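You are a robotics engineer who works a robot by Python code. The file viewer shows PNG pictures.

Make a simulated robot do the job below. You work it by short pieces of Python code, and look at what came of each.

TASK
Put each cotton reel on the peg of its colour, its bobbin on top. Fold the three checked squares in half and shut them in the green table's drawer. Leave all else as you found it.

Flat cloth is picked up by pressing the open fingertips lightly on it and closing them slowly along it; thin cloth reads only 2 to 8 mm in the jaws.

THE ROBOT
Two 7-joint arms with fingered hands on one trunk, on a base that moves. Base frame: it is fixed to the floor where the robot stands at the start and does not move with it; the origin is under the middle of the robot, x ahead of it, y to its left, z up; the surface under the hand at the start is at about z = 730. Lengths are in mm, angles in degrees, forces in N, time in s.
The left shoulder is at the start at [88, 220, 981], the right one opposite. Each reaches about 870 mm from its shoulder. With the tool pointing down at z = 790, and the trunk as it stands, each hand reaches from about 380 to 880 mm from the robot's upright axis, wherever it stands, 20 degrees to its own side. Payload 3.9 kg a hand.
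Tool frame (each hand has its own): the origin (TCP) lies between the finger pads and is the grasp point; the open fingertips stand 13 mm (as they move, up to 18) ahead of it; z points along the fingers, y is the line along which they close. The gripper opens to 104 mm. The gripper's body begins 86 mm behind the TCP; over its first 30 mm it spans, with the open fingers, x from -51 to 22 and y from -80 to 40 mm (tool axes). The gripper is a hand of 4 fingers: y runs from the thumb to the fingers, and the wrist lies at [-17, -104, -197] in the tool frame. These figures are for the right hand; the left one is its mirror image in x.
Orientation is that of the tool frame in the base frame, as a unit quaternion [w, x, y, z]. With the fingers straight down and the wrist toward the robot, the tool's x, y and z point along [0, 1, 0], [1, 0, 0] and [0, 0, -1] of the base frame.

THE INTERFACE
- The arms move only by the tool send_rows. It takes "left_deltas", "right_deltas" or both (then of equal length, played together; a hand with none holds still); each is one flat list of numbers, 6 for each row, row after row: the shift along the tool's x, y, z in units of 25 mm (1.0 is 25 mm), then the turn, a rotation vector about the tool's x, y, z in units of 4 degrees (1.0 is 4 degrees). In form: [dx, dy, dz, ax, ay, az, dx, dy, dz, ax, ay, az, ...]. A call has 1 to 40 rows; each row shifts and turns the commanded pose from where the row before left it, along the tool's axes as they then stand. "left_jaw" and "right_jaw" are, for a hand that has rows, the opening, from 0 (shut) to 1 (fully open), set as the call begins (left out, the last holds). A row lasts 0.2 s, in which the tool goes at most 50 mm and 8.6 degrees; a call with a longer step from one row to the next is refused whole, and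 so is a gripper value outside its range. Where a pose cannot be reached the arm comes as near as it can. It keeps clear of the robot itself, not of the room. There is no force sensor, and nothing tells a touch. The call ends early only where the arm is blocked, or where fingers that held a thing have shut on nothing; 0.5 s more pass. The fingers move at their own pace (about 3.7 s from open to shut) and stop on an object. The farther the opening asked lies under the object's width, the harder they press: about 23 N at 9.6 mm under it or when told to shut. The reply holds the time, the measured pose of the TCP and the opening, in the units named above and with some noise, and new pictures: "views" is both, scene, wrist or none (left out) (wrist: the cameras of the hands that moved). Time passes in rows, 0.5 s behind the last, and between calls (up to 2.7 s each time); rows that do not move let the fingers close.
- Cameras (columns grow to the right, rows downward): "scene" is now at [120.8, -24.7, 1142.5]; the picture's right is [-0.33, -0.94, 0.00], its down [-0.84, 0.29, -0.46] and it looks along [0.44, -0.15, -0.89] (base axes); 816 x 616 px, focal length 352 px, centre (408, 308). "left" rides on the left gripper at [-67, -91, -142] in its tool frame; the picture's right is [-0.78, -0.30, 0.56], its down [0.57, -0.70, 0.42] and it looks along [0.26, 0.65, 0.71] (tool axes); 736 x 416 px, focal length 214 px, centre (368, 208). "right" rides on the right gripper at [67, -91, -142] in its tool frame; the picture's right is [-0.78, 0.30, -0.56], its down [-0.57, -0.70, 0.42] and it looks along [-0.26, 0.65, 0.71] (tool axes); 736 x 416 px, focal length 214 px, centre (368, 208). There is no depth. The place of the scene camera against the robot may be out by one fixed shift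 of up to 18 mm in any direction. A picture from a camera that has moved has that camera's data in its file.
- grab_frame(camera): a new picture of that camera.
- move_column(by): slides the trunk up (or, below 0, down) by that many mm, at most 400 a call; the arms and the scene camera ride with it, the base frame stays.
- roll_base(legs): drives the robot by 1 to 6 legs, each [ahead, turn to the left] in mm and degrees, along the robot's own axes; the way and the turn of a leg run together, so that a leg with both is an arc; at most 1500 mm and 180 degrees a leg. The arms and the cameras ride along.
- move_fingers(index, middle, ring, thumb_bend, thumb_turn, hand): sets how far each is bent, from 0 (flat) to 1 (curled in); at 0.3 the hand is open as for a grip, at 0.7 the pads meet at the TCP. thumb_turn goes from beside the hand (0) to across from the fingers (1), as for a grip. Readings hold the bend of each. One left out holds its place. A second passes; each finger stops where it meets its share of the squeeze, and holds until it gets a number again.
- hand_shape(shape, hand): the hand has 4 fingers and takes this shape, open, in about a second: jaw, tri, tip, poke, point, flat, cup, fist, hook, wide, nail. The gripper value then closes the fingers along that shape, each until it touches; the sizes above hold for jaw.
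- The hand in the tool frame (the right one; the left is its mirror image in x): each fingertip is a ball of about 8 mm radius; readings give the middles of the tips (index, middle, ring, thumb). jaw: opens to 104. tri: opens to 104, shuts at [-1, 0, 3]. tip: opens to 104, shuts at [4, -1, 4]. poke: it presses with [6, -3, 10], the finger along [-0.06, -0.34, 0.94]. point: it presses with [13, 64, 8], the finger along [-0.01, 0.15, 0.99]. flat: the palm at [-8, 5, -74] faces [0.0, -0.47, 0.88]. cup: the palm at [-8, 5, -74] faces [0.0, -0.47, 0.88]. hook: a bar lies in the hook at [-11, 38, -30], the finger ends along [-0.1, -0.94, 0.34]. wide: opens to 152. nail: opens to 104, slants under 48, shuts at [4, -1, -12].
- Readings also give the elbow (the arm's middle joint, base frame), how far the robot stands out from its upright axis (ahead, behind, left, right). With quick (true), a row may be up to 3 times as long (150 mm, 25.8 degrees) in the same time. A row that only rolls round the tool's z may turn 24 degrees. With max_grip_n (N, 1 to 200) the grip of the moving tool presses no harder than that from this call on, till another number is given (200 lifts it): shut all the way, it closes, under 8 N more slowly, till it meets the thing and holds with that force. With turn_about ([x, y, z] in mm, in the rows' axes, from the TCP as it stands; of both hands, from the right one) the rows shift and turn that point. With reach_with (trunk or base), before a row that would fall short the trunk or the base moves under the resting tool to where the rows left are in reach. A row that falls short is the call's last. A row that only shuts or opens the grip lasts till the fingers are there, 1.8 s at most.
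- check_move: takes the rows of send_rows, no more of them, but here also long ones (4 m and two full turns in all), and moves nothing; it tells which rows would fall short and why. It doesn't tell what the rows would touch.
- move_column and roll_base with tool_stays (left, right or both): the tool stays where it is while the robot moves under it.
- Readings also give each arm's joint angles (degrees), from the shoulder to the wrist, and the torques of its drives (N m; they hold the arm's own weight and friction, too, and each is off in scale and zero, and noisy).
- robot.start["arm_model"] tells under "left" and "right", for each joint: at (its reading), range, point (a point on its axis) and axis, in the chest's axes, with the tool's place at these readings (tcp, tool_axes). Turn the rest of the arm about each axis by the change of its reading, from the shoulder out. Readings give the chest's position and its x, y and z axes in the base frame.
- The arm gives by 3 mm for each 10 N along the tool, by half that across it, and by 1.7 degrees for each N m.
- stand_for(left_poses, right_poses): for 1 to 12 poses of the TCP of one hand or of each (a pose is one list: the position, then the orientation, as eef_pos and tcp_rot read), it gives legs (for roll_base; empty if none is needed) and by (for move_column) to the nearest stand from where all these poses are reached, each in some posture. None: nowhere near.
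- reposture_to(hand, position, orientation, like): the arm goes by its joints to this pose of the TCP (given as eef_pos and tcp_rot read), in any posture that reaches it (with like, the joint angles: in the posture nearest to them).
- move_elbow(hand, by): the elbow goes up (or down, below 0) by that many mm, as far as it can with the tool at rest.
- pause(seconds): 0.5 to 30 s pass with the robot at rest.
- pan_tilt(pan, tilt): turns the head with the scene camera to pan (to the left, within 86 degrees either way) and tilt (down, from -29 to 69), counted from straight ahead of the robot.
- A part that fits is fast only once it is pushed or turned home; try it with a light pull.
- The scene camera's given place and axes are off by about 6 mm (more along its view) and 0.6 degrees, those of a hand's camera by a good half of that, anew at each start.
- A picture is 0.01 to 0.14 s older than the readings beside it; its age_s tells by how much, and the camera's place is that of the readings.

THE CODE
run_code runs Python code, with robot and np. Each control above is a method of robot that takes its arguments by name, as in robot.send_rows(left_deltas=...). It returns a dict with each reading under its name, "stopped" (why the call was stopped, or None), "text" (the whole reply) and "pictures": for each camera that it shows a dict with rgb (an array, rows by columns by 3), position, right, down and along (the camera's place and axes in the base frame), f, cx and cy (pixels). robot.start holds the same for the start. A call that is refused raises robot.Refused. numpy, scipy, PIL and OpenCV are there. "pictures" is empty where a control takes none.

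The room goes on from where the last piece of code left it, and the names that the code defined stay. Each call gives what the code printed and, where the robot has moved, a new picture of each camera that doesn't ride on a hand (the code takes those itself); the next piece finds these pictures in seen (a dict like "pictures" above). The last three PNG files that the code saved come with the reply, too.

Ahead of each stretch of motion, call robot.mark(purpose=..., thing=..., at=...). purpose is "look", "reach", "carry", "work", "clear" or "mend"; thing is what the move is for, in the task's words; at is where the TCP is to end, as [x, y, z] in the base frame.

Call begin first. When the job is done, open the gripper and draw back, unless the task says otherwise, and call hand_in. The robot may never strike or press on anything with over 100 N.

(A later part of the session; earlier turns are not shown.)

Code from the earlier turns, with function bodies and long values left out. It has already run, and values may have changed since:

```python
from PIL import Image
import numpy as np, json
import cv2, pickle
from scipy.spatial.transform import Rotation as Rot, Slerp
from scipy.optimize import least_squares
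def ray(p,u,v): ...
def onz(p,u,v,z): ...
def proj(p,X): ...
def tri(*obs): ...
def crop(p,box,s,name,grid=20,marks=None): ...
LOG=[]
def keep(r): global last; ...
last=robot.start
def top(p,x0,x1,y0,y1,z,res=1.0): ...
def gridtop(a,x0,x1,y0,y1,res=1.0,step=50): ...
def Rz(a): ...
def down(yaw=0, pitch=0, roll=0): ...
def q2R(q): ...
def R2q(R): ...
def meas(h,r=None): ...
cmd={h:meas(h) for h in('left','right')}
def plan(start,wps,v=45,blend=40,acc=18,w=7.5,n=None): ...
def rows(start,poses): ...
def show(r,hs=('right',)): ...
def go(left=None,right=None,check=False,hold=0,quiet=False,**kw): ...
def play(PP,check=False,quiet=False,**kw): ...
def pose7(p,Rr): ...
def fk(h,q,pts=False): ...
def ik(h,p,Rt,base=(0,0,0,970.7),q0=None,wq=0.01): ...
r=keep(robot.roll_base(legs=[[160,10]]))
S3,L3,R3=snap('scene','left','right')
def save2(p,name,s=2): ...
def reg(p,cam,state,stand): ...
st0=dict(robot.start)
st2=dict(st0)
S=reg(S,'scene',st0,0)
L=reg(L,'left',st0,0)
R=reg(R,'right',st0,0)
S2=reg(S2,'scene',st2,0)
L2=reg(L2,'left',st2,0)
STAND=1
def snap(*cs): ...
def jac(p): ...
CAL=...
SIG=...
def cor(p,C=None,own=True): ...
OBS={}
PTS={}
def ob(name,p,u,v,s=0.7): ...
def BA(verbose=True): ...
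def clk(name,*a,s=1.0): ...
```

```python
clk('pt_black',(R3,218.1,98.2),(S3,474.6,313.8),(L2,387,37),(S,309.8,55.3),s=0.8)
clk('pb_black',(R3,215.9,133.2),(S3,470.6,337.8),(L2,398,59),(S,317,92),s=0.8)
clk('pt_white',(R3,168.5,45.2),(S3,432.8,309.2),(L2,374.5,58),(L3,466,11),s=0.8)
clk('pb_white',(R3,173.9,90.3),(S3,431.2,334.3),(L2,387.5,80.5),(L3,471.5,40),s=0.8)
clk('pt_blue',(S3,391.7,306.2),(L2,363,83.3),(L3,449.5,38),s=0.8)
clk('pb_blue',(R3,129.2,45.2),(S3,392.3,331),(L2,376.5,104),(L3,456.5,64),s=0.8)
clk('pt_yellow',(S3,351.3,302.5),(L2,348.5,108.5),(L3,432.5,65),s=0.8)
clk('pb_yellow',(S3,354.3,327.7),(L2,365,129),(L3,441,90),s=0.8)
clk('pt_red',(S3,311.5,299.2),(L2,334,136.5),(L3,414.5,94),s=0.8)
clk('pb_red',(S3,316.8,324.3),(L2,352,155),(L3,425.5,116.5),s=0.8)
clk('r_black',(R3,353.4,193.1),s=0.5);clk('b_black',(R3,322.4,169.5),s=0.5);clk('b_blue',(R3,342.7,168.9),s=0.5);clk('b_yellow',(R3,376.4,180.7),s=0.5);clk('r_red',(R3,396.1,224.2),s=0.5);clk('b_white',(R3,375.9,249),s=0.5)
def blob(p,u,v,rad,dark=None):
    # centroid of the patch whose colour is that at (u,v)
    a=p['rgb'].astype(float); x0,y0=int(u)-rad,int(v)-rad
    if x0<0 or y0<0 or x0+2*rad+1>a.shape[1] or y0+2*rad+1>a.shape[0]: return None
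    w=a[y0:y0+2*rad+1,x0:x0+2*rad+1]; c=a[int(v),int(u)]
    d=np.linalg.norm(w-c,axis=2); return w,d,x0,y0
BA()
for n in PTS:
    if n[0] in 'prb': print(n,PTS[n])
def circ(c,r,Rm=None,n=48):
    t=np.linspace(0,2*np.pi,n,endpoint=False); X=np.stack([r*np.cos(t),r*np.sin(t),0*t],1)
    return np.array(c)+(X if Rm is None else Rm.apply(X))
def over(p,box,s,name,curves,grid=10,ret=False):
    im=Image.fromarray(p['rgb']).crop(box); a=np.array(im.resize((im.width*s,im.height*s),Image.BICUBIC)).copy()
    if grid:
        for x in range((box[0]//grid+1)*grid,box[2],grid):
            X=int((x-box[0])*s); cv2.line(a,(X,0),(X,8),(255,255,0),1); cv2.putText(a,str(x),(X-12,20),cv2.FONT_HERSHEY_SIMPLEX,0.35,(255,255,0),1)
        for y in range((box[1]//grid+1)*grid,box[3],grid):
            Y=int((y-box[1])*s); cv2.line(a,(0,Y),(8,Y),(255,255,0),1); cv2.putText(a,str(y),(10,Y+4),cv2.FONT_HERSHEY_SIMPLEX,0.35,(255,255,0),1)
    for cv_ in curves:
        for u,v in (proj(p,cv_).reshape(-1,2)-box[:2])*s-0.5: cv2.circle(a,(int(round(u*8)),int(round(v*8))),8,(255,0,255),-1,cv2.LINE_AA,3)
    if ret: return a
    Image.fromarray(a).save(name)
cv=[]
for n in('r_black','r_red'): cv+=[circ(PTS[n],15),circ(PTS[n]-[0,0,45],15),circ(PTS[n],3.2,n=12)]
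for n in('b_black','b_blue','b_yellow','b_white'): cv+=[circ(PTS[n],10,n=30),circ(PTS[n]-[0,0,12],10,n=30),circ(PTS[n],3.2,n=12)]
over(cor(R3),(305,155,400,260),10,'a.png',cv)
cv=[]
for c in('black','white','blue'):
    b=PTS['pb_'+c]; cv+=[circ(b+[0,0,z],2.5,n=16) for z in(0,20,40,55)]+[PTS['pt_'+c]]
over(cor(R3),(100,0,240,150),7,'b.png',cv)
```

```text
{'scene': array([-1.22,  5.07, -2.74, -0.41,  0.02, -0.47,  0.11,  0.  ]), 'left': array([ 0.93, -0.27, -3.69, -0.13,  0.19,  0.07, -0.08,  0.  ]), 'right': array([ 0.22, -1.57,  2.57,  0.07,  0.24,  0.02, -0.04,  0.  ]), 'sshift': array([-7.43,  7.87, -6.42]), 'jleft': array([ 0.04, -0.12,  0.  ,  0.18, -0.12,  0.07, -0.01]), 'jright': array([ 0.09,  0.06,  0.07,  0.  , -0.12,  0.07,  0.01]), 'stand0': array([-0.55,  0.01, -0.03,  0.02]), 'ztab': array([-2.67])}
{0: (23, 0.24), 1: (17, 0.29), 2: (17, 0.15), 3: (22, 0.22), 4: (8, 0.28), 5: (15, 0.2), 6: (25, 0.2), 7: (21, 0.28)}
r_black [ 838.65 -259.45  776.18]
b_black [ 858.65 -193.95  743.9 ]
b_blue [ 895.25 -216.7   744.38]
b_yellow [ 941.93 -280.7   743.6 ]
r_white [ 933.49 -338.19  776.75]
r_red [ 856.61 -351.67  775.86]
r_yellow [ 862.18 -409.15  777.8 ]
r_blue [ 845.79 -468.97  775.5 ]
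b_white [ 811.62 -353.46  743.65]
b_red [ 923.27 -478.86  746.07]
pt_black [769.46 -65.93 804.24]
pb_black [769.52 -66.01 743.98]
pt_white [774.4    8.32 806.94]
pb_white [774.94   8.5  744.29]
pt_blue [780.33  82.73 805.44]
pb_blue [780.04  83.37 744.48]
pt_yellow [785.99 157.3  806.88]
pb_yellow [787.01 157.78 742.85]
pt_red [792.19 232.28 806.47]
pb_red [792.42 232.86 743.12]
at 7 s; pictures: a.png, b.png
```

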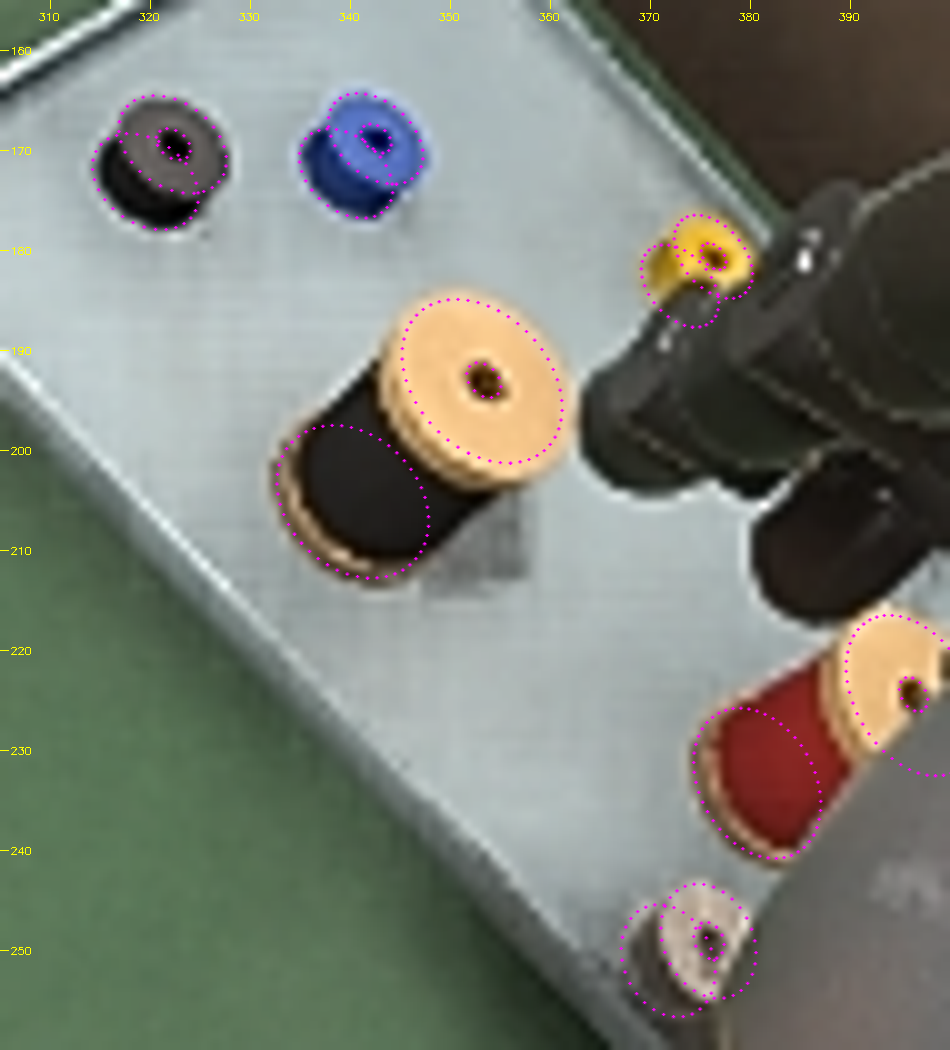

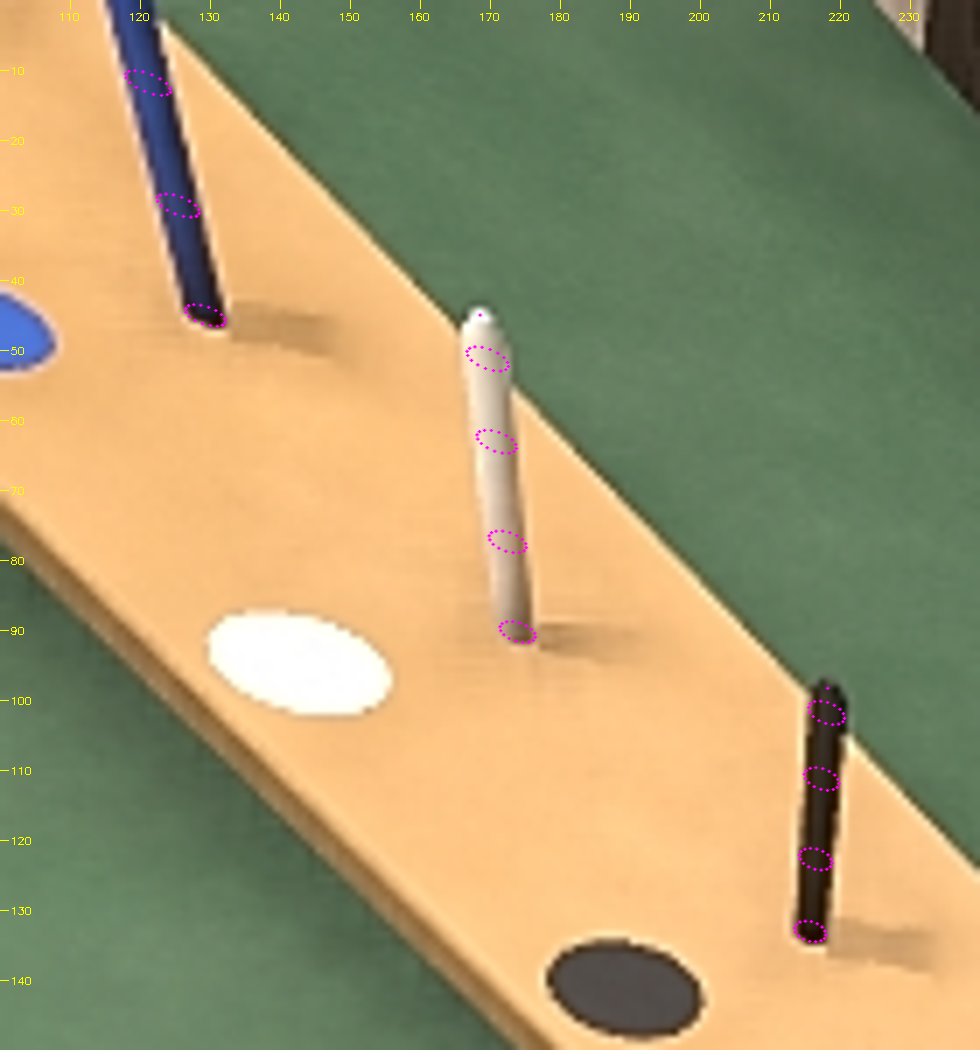

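```python
def tooltrue(h='right',st=None):
    st=st or last; p,Rr=meas(h,st)
    d=jac(dict(cam=h,state=st,position=p))@CAL['j'+h]
    return p+d[:3],Rot.from_rotvec(np.radians(d[3:]))*Rr
print('tool corr',tooltrue()[0]-meas('right')[0])
robot.mark(purpose="reach",thing="black cotton reel",at=[839,-259,815])
r=keep(robot.hand_shape(shape='tri',hand='right')); print(r['right_fingertips'],r['right_bend'],r['right_finger_gap'])
r=go(right=[([815,-263,850],down(2)),([838.6,-259.4,815],down(0))],right_jaw=0.56,v=35)
print(r['right_fingertips'],r['right_bend'],r['right_finger_gap'])
S4,R4=snap('scene','right')
def reelcv(c,Rm=None,H=45,Rr=16.5):
    ax=np.array([0,0,1.]) if Rm is None else Rm.apply([0,0,1.])
    return [circ(c,Rr,Rm),circ(np.array(c)-ax*H,Rr,Rm),circ(c,3.2,Rm,n=12)]
def tipcv(p):
    h='right' if p['cam']=='scene' else p['cam']; tp,tR=tooltrue(h,p['state']); pc=cor(p); out=[]
    for t in p['state'][h+'_fingertips']:
        c=tp+tR.apply(t); d=c-pc['position']; d/=np.linalg.norm(d)
        out.append(circ(c,8,Rot.align_vectors([d],[[0,0,1]])[0],n=24))
    return out
save2(R4,'a.png')
over(cor(R4),(280,170,440,340),6,'b.png',reelcv(PTS['r_black'])+tipcv(R4))
```

```text
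tool corr [ 0.75 -0.4   1.55]
[[12.1, 59.6, 3.0], [-11.0, 59.9, 4.3], [-29.3, -7.3, -51.9], [0.3, -60.0, 1.6]] [0.3, 0.3, 0.94, 0.3, 0.98] 103.9
right t 10.0 p [ 838.4 -258.5  814. ] err [-0.2  0.9 -1. ] rot [0.24 0.08 0.08] gap 58.2 elbow [429.0, -394.9, 885.9] q [23.4, 56.4, -10.4, 104.1, 42.4, -79.6, 34.3]
[[9.6, 36.9, 3.2], [-10.6, 36.9, 3.0], [-29.8, -7.2, -53.4], [-0.3, -38.6, 3.7]] [0.48, 0.48, 0.95, 0.48, 1.0] 58.2
at 10 s; pictures: scene, a.png, b.png
```

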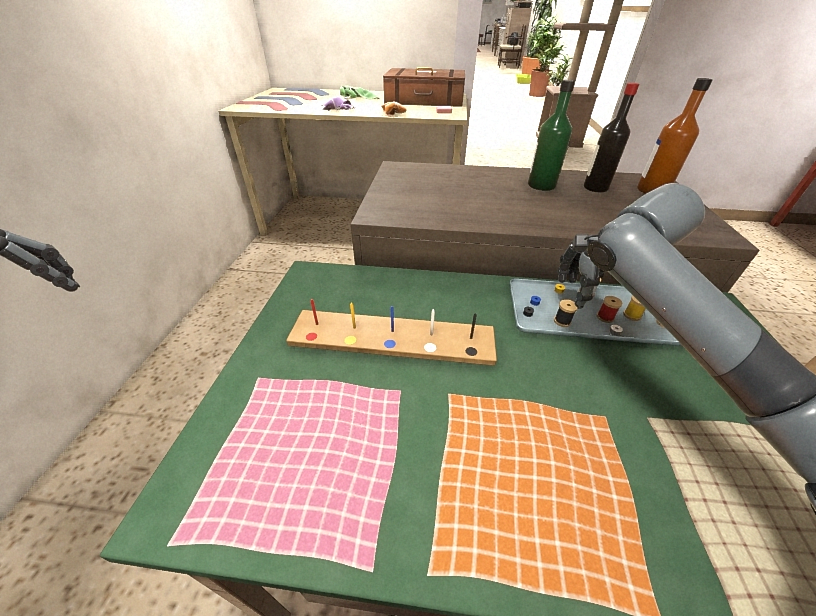

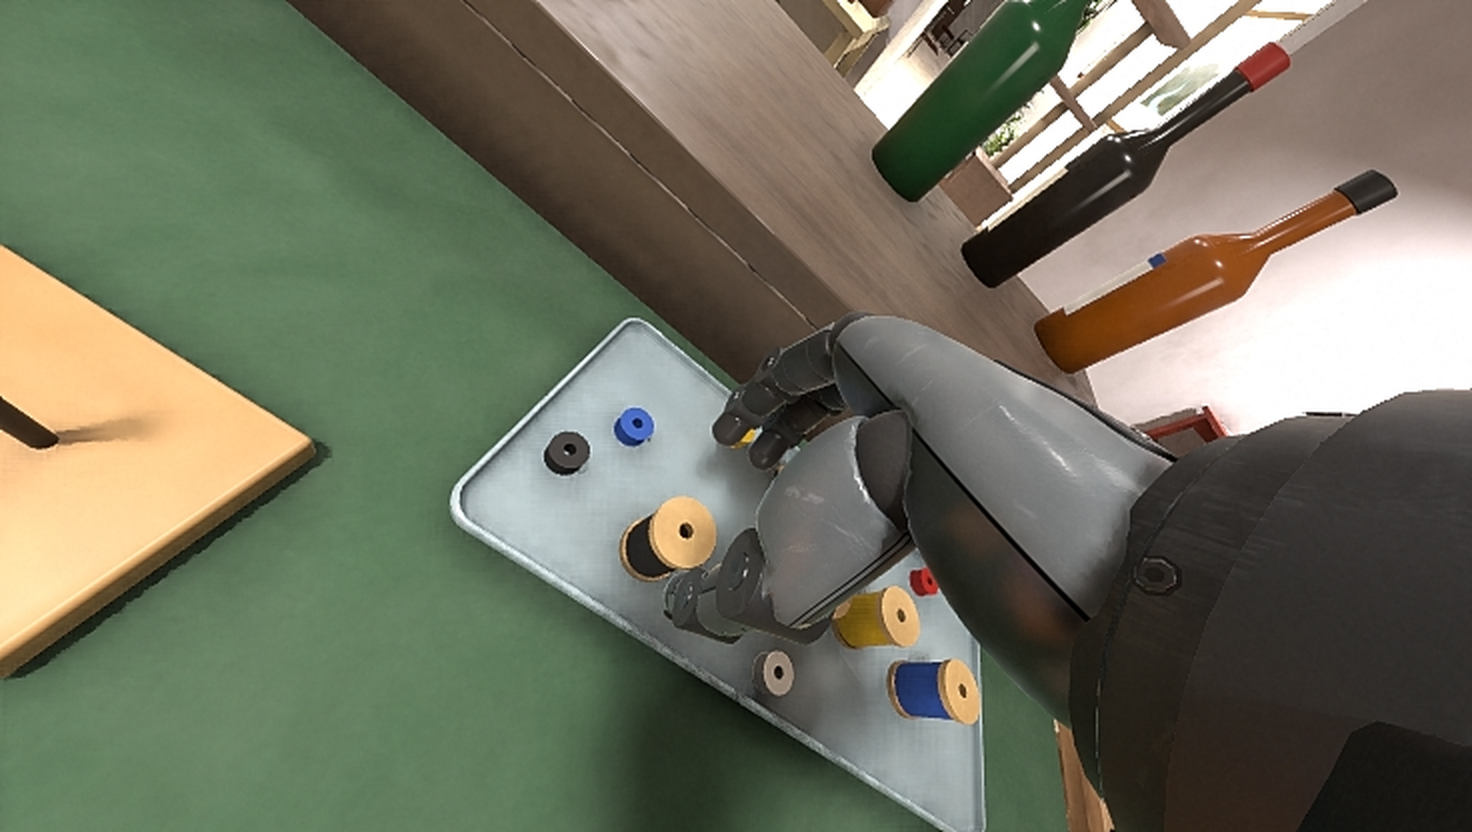

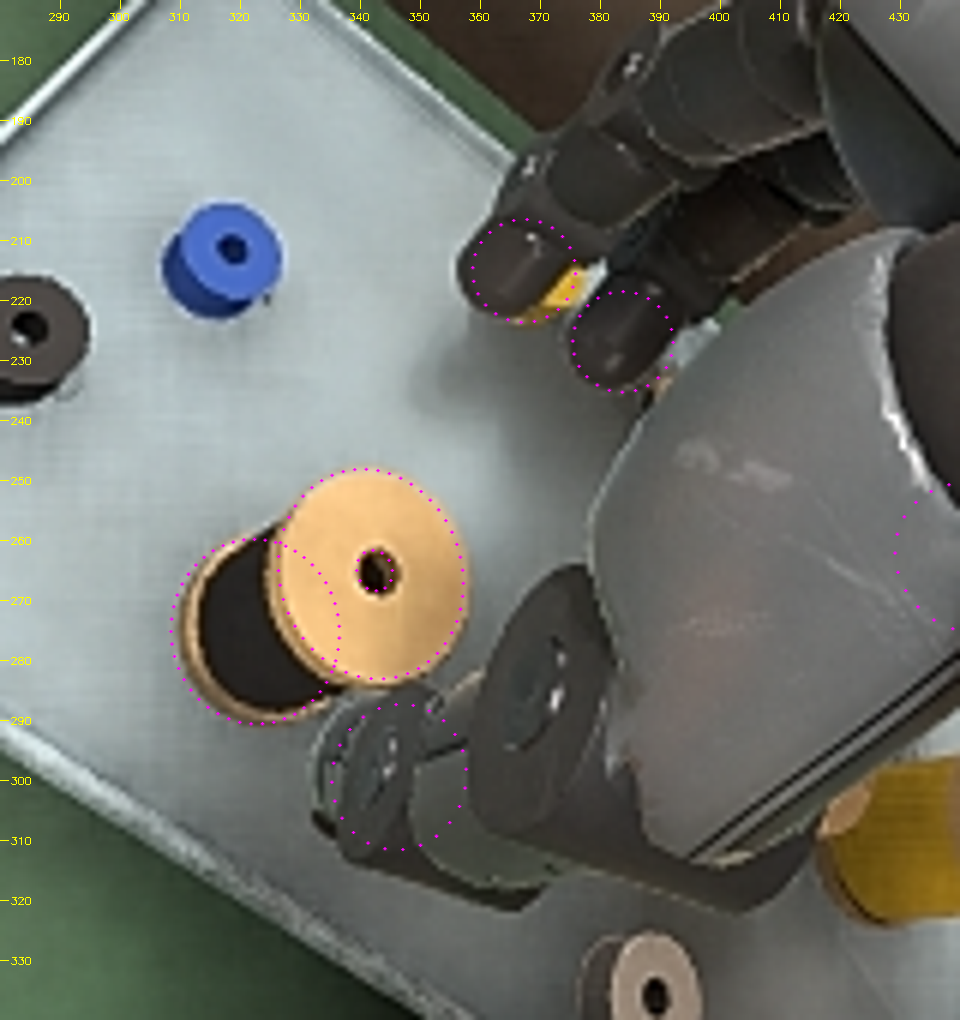

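```python
from scipy.ndimage import map_coordinates, gaussian_filter
def samp(img,uv): 
    return np.stack([map_coordinates(img[...,k],[uv[...,1]-0.5,uv[...,0]-0.5],order=3,mode='nearest',prefilter=False) for k in range(3)],-1)
def edges(p,uv,nrm,rng=2.5,minG=12):
    img=p['rgb'].astype(float); t=np.arange(-rng-.5,rng+.51,0.1)
    pr=samp(img,uv[:,None,:]+t[None,:,None]*nrm[:,None,:]); g=np.linalg.norm(pr[:,10:]-pr[:,:-10],axis=2); tt=t[5:-5]
    gw=g*np.exp(-0.5*(tt/(rng*0.9))**2); k=gw.argmax(1)
    # climb to the true local maximum
    for _ in range(8):
        a=np.arange(len(k)); up=g[a,np.minimum(k+1,len(tt)-1)]>g[a,k]; dn=g[a,np.maximum(k-1,0)]>g[a,k]; k=k+up-(dn&~up)
    G=g[np.arange(len(k)),k]; ok=(G>minG)&(k>0)&(k<len(tt)-1)
    return uv+tt[k][:,None]*nrm,ok,G
def cylmodel(pc,c,Rm,Rr,H,hole=None,sides=False,n=60,fl=0):
    """points and tangents of the visible outline of a cylinder whose top centre is c"""
    ax=Rm.apply([0,0,1.]); t=np.linspace(0,2*np.pi,n,endpoint=False)
    e=Rm.apply(np.stack([np.cos(t),np.sin(t),0*t],1)); tg=np.cross(ax,e)
    return dict(top=(c+Rr*e,tg,e),bot=(c-H*ax+Rr*e,tg,e),hole=(c+(hole or 3.2)*e[::3],tg[::3],e[::3]))
def fitcyl(views,c0,Rr,H,Rm0=None,free=('x','y','z'),prior=None,parts=('top','bot','hole'),rng=(2.5,1.5,1.0),mask=None,hole=3.2,draw=None):
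    Rm0=Rm0 or Rot.identity(); nm=['x','y','z','a','b','R','H','h']; x0=np.array([*c0,0,0,Rr,H,hole],float); fi=[nm.index(k) for k in free]; x=x0.copy()
    def mod(x,pc): return cylmodel(pc,x[:3],Rot.from_rotvec(np.radians([x[3],x[4],0]))*Rm0,x[5],x[6],x[7])
    for rg in rng:
        M=[]
        for vi,pc in enumerate(views):
            m=mod(x,pc)
            for k in parts:
                X,tg,e=m[k]; facing=((pc['position']-X)*e).sum(1)/np.linalg.norm(pc['position']-X,axis=1)
                sel=np.ones(len(X),bool) if k=='hole' else (facing<-0.03 if k=='top' else facing>0.05)
                uv=proj(pc,X); d=proj(pc,X+0.1*tg)-uv; d/=np.linalg.norm(d,axis=1)[:,None]; nr=np.stack([-d[:,1],d[:,0]],1)
                if mask is not None: sel&=mask(vi,uv,k)
                q,ok,G=edges(pc,uv,nr,rg); sel&=ok; M.append((pc,k,sel,q,nr))
        def f(y):
            xx=x.copy(); xx[fi]=y
            o=[((proj(pc,mod(xx,pc)[k][0])-q)*nr).sum(1)[sel]/0.3 for pc,k,sel,q,nr in M]
            if prior: o.append(np.array([(xx[nm.index(k)]-x0[nm.index(k)])/s for k,s in prior.items()])*3)
            return np.concatenate(o)
        s=least_squares(f,x[fi],loss='cauchy',f_scale=1.0); x[fi]=s.x
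    return x,len(s.fun),float(np.median(np.abs(s.fun))*0.3)
def hole(p,X,rad=3.2,tol=2.5):
    pc=cor(p); uv=proj(pc,X); g=p['rgb'].astype(float).max(2)
    if not(6<uv[0]<g.shape[1]-6 and 6<uv[1]<g.shape[0]-6): return None
    rp=np.abs(proj(pc,circ(X,rad))-uv).max()
    for _ in range(4):
        yy,xx=np.mgrid[int(uv[1])-9:int(uv[1])+10,int(uv[0])-9:int(uv[0])+10]
        if yy.min()<0 or xx.min()<0 or yy.max()>=g.shape[0] or xx.max()>=g.shape[1]: return None
        d=np.hypot(xx+.5-uv[0],yy+.5-uv[1]); w=g[yy,xx]
        ring=np.median(w[(d>rp+0.7)&(d<rp+2.0)]); lo=w[d<rp+.5].min()
        wt=np.clip((ring-w)/max(ring-lo,1)*1.6-0.25,0,1)*(d<rp+1.0)
        if wt.sum()<0.5: return None
        uv=np.array([((xx+.5)*wt).sum(),((yy+.5)*wt).sum()])/wt.sum()
    return uv if np.linalg.norm(uv-proj(pc,X))<tol else None
for n in ('r_black','b_black','b_blue','r_yellow','r_blue','b_white','b_red'):
    uv=hole(R4,PTS[n]); print(n,uv,None if uv is None else uv-proj(cor(R4),PTS[n]))
    if uv is not None: ob(n,R4,*uv,0.4)
BA()
for n in ('r_black','b_black','b_blue','r_yellow','r_blue','b_white','b_red'): print(n,PTS[n])
print(fitcyl([cor(R4),cor(R3),cor(S3)],PTS['r_black'],16.5,44,free='xyzRHh'))
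print(fitcyl([cor(R4),cor(R)],PTS['r_blue'],16.5,44,free='xyzRHh'))
print(fitcyl([cor(R4),cor(R3)],PTS['b_blue'],10.2,12,free='xyzRHh'))
print(fitcyl([cor(R4),cor(R3)],PTS['b_black'],10.2,12,free='xyzRHh'))
over(cor(R4),(400,270,500,370),9,'a.png',reelcv(PTS['r_blue'],H=43)+reelcv(PTS['r_yellow'],H=43))
```

```text
r_black [343.04 265.56] [0.6  0.49]
b_black [285.2  224.42] [1.27 0.32]
b_blue [318.84 211.61] [0.74 0.26]
r_yellow [450.63 307.85] [ 0.13 -1.99]
r_blue [481.39 345.45] [0.49 0.58]
b_white [389.32 336.25] [ 0.82 -0.41]
b_red None None
{'scene': array([-1.19,  5.18, -2.86, -0.42,  0.04, -0.45,  0.11,  0.  ]), 'left': array([ 0.94, -0.23, -3.95, -0.13,  0.19,  0.08, -0.08,  0.  ]), 'right': array([ 0.07, -1.11,  2.09, -0.01,  0.29,  0.01, -0.03,  0.  ]), 'sshift': array([-7.78,  7.91, -6.27]), 'jleft': array([ 0.04, -0.13, -0.01,  0.19, -0.11,  0.07, -0.02]), 'jright': array([ 0.1 , -0.01,  0.1 ,  0.03, -0.14,  0.05,  0.01]), 'stand0': array([-0.65,  0.07, -0.07,  0.01]), 'ztab': array([-2.69])}
{0: (23, 0.23), 1: (17, 0.28), 2: (17, 0.15), 3: (22, 0.21), 4: (8, 0.29), 5: (15, 0.22), 6: (25, 0.21), 7: (21, 0.27), 9: (6, 0.05)}
r_black [ 837.79 -259.98  776.23]
b_black [ 858.44 -194.79  743.69]
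b_blue [ 894.91 -217.38  744.19]
r_yellow [ 864.74 -411.07  776.23]
r_blue [ 844.43 -469.44  775.74]
b_white [ 811.58 -354.45  743.23]
b_red [ 922.34 -479.49  746.11]
(array([ 838.58, -260.47,  775.08,    0.  ,    0.  ,   16.88,   44.13,    3.57]), 228, 0.10711290725103705)
(array([ 844.74, -470.06,  775.45,    0.  ,    0.  ,   16.86,   44.02,    3.58]), 143, 0.09854608005702542)
(array([ 895.3 , -217.6 ,  743.66,    0.  ,    0.  ,   10.27,   11.08,    2.98]), 155, 0.10104029588429751)
(array([ 857.83, -195.04,  744.29,    0.  ,    0.  ,   10.22,   11.08,    2.95]), 154, 0.09968026736967352)
at 10 s; pictures: a.png
```

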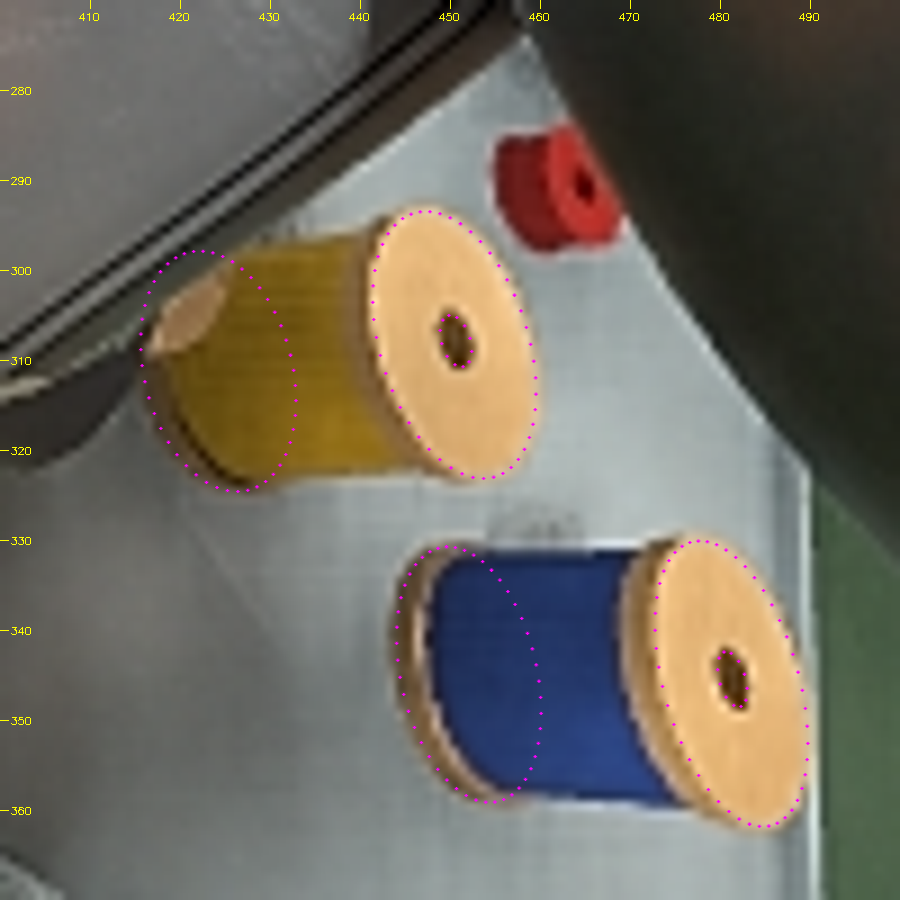

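```python
clk('b_red',(R4,465.0,290.5),s=0.5); BA(False)
REEL=(16.87,44.1,3.55); BOB=(10.25,11.1,3.05)
def corr(h='right'): return tooltrue(h)[0]-meas(h)[0]
print(corr())
tgt=np.array([838.2,-259.8,764])-corr()
robot.mark(purpose="reach",thing="black cotton reel",at=list(tgt))
r=go(right=[(tgt,down(0))],v=20)
R5=snap('right')
r=go(right=[(tgt,down(0))],right_jaw=0.0,max_grip_n=8)
print(r['right_fingertips'],r['right_bend'])
R6,S6=snap('right','scene')
a=over(cor(R5),(300,190,420,310),6,None,reelcv(PTS['r_black'],H=44),ret=True); b=over(cor(R6),(300,190,420,310),6,None,reelcv(PTS['r_black'],H=44),ret=True)
Image.fromarray(np.hstack([a,b])).save('a.png')
```

```text
[ 0.94 -0.05  2.02]
right t 11.3 p [ 837.4 -259.9  761.7] err [ 0.14 -0.15 -0.28] rot [0.16 0.   0.16] gap 58.2 elbow [414.1, -392.1, 867.0] q [19.2, 53.9, -12.6, 102.4, 38.3, -73.5, 34.3]
right t 13.4 p [ 837.6 -259.7  761.8] err [ 0.34  0.05 -0.18] rot [0.24 0.08 0.16] gap 25.1 elbow [415.1, -391.8, 867.0] q [19.2, 53.9, -12.6, 102.4, 38.3, -73.6, 34.3]
[[8.3, 17.5, 4.0], [-11.1, 18.7, 2.4], [-30.1, -7.1, -60.0], [0.4, -23.5, 2.6]] [0.62, 0.62, 0.99, 0.6, 1.0]
at 13 s; pictures: scene, a.png
```

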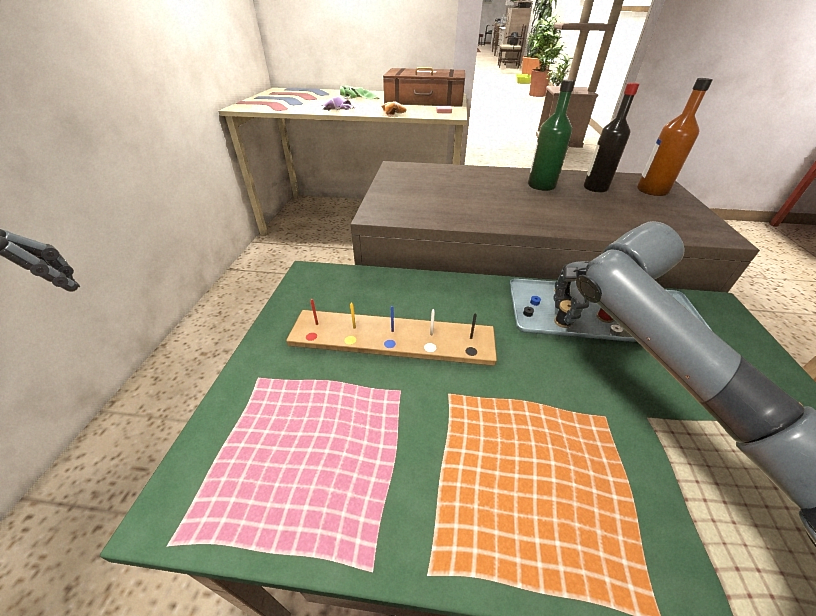

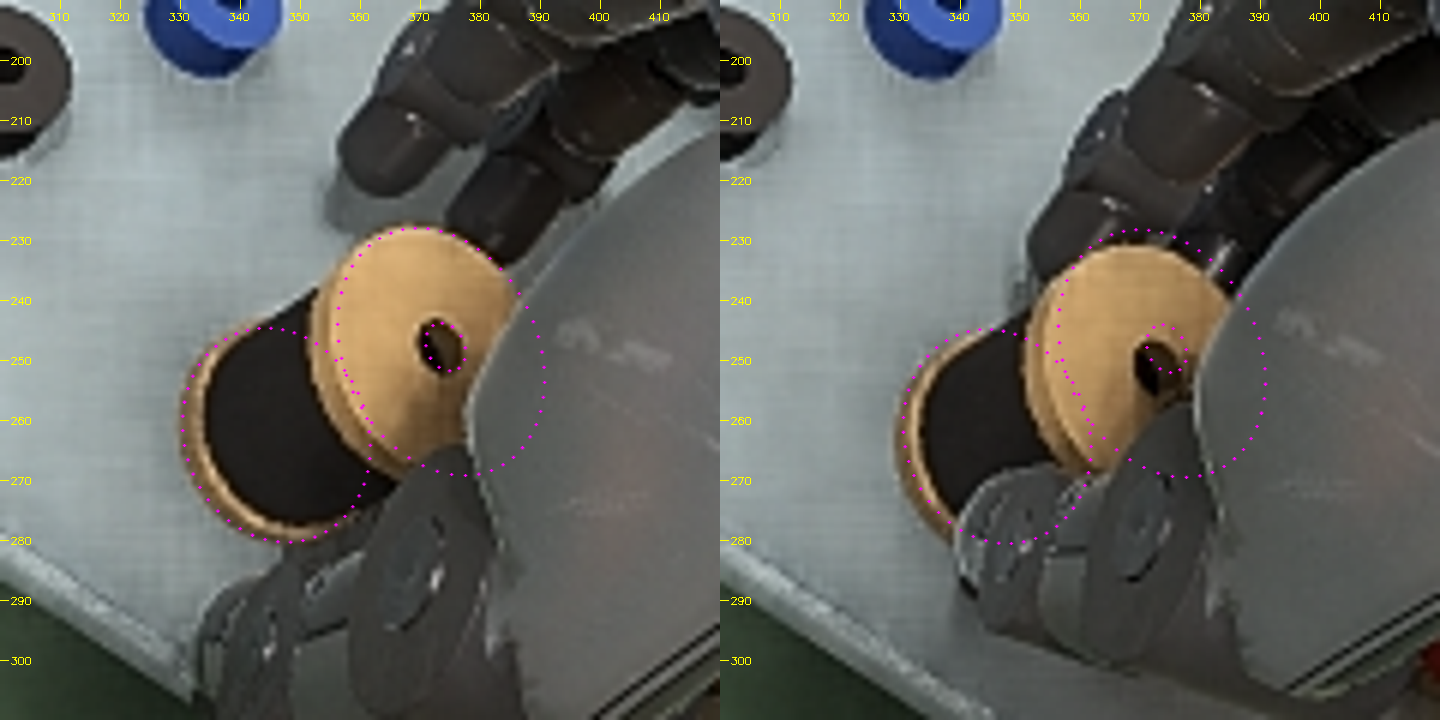

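```python
from matplotlib.path import Path as MPath
```

```text
Traceback (most recent call last):
  File "code14", line 2, in <module>
    from matplotlib.path import Path as MPath
ModuleNotFoundError: No module named 'matplotlib'
at 13 s; pictures: none, as the robot has not moved
```

```python
def inpoly(uv,poly): 
    P=np.array(poly,np.float32); return np.array([cv2.pointPolygonTest(P,(float(u),float(v)),False)>=0 for u,v in uv])
THUMB=[(336,284),(339,272),(347,266),(362,265),(370,256),(377,253),(379,246),(384,237),(395,224),(440,200),(440,340),(336,340)]
def held(p,c0,Rm0,prior,dims=REEL,poly=None,rng=(4,2.5,1.5,1.0),free='xyzab',name='a.png',extra=[],parts=('top','bot','hole')):
    pc=cor(p); poly=poly or THUMB
    x,n,e=fitcyl([pc],c0,dims[0],dims[1],Rm0,free=free,prior=prior,mask=lambda i,uv,k:~inpoly(uv,poly),hole=dims[2],rng=rng,parts=parts)
    Rm=Rot.from_rotvec(np.radians([x[3],x[4],0]))*Rm0; ax=Rm.apply([0,0,1.]); c=x[:3]
    print('top',c,'bottom',c-dims[1]*ax,'tilt',np.degrees(ax[:2]),'n',n,'res',round(e,2))
    if name: over(pc,(300,200,410,310),8,name,[circ(c,dims[0],Rm),circ(c-ax*dims[1],dims[0],Rm),circ(c,dims[2],Rm,n=12)]+extra)
    return c,Rm
def camtool(p):
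    # tool pose that goes with the corrected camera of this picture
    tp,tR=tooltrue(p['cam'],p['state']); k='pic%d'%p['id']
    a=cor(p,own=False); b=cor(p); Ma=np.array([a['right'],a['down'],a['along']]).T; Mb=np.array([b['right'],b['down'],b['along']]).T
    D=Rot.from_matrix(Mb@np.linalg.inv(Ma)); return b['position']+D.apply(tp-a['position']),D*tR
held(R5,PTS['r_black'],Rot.identity(),{'z':5,'a':3,'b':3},name=None)
c,Rm=held(R6,np.array([835.5,-259.3,775.7]),Rot.identity(),{'z':0.5,'a':4,'b':4})
held(R6,np.array([835.5,-259.3,775.7]),Rot.identity(),{'z':5,'a':4,'b':4},name=None)
tp,tR=camtool(R6); inh=(tR.inv().apply(c-tp),tR.inv()*Rm); print(inh[0])
```

```text
top [ 840.59 -261.54  771.47] bottom [ 843.74 -264.54  727.58] tilt [-4.1  3.9] n 52 res 0.15
top [ 834.78 -259.78  775.7 ] bottom [ 835.93 -260.17  731.62] tilt [-1.49  0.52] n 47 res 0.1
top [ 834.72 -259.73  775.77] bottom [ 835.89 -260.17  731.69] tilt [-1.51  0.56] n 47 res 0.1
[  0.02  -3.86 -11.89]
at 13 s; pictures: a.png
```

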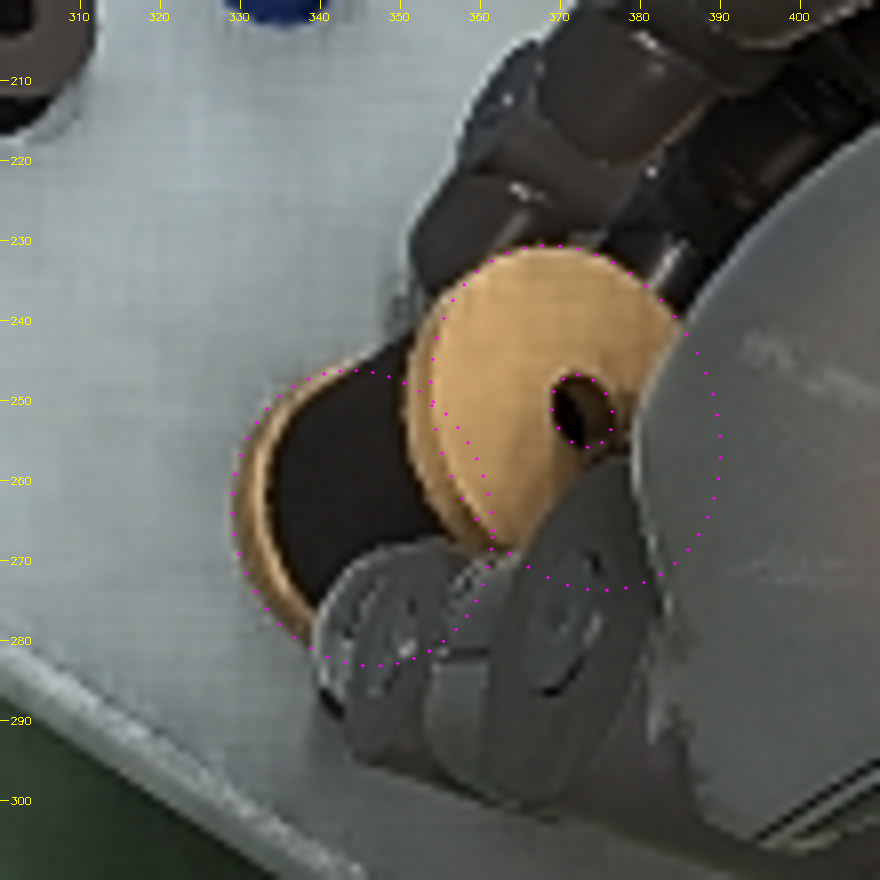

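```python
held(R5,PTS['r_black']+[0.3,0,-0.5],Rot.identity(),{'z':2,'a':3,'b':3},name=None,rng=(1.2,1.0))
def tool_for(inh,H,bottom,yaw):
    """told pose of the tool that sets the held thing upright with its bottom centre at `bottom`"""
    Rt=down(yaw); ax=(Rt*inh[1]).apply([0,0,1.]); fix=Rot.align_vectors([[0,0,1.]],[ax])[0]; Rt=fix*Rt
    top=np.array(bottom,float)+[0,0,H]; return top-Rt.apply(inh[0]),Rt
def tocmd(p,Rt,h='right'):
    st=last; ch=np.array(st['chest position']); hd=np.degrees(np.arctan2(st['chest axes'][0][1],st['chest axes'][0][0]))
    q,e,el=ik(h,p,Rt,(ch[0],ch[1],hd,ch[2]),q0=st[h+'_joint angles'],wq=0.05)
    s=dict(st); s[h+'_joint angles']=q; d=jac(dict(cam=h,state=s,position=p))@CAL['j'+h]
    return np.array(p)-d[:3],Rot.from_rotvec(-np.radians(d[3:]))*Rt
def peg(c): return np.array([*(PTS['pt_'+c][:2]*0.5+PTS['pb_'+c][:2]*0.5),806.5])
P,Q=tocmd(*tool_for(inh,REEL[1],peg('black')+[0,0,14],8))
print(P)
robot.mark(purpose="carry",thing="black cotton reel",at=list(P))
p0=cmd['right'][0]
r=go(right=[(p0+[0,0,70],down(0),25),(P+[15,-50,12],None),(P,Q,30)],v=40,blend=45)
R7,S7,L7=snap('right','scene','left')
save2(R7,'b.png')
tp,tR=camtool(R7)
def pegcv(c): 
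    b=peg(c); return [circ([b[0],b[1],z],2.5,n=12) for z in(744,770,800)]+[b]
c,Rm=held(R7,tp+tR.apply(inh[0]),tR*inh[1],{'z':1,'a':3,'b':3},rng=(1.5,1.0),extra=pegcv('black'))
```

```text
top [ 837.47 -259.53  775.83] bottom [ 838.05 -259.84  731.74] tilt [-0.76  0.4 ] n 53 res 0.1
[771.79 -65.86 850.69]
right t 16.3 p [771.6 -65.8 850.3] err [-0.19  0.06 -0.39] rot [0.21 0.17 0.06] gap 24.4 elbow [481.9, -332.0, 874.1] q [36.3, 45.2, -25.3, 117.9, 36.9, -95.7, 49.0]
top [768.82 -66.35 864.38] bottom [768.22 -65.45 820.29] tilt [ 0.77 -1.17] n 46 res 0.12
at 16 s; pictures: scene, b.png, a.png
```

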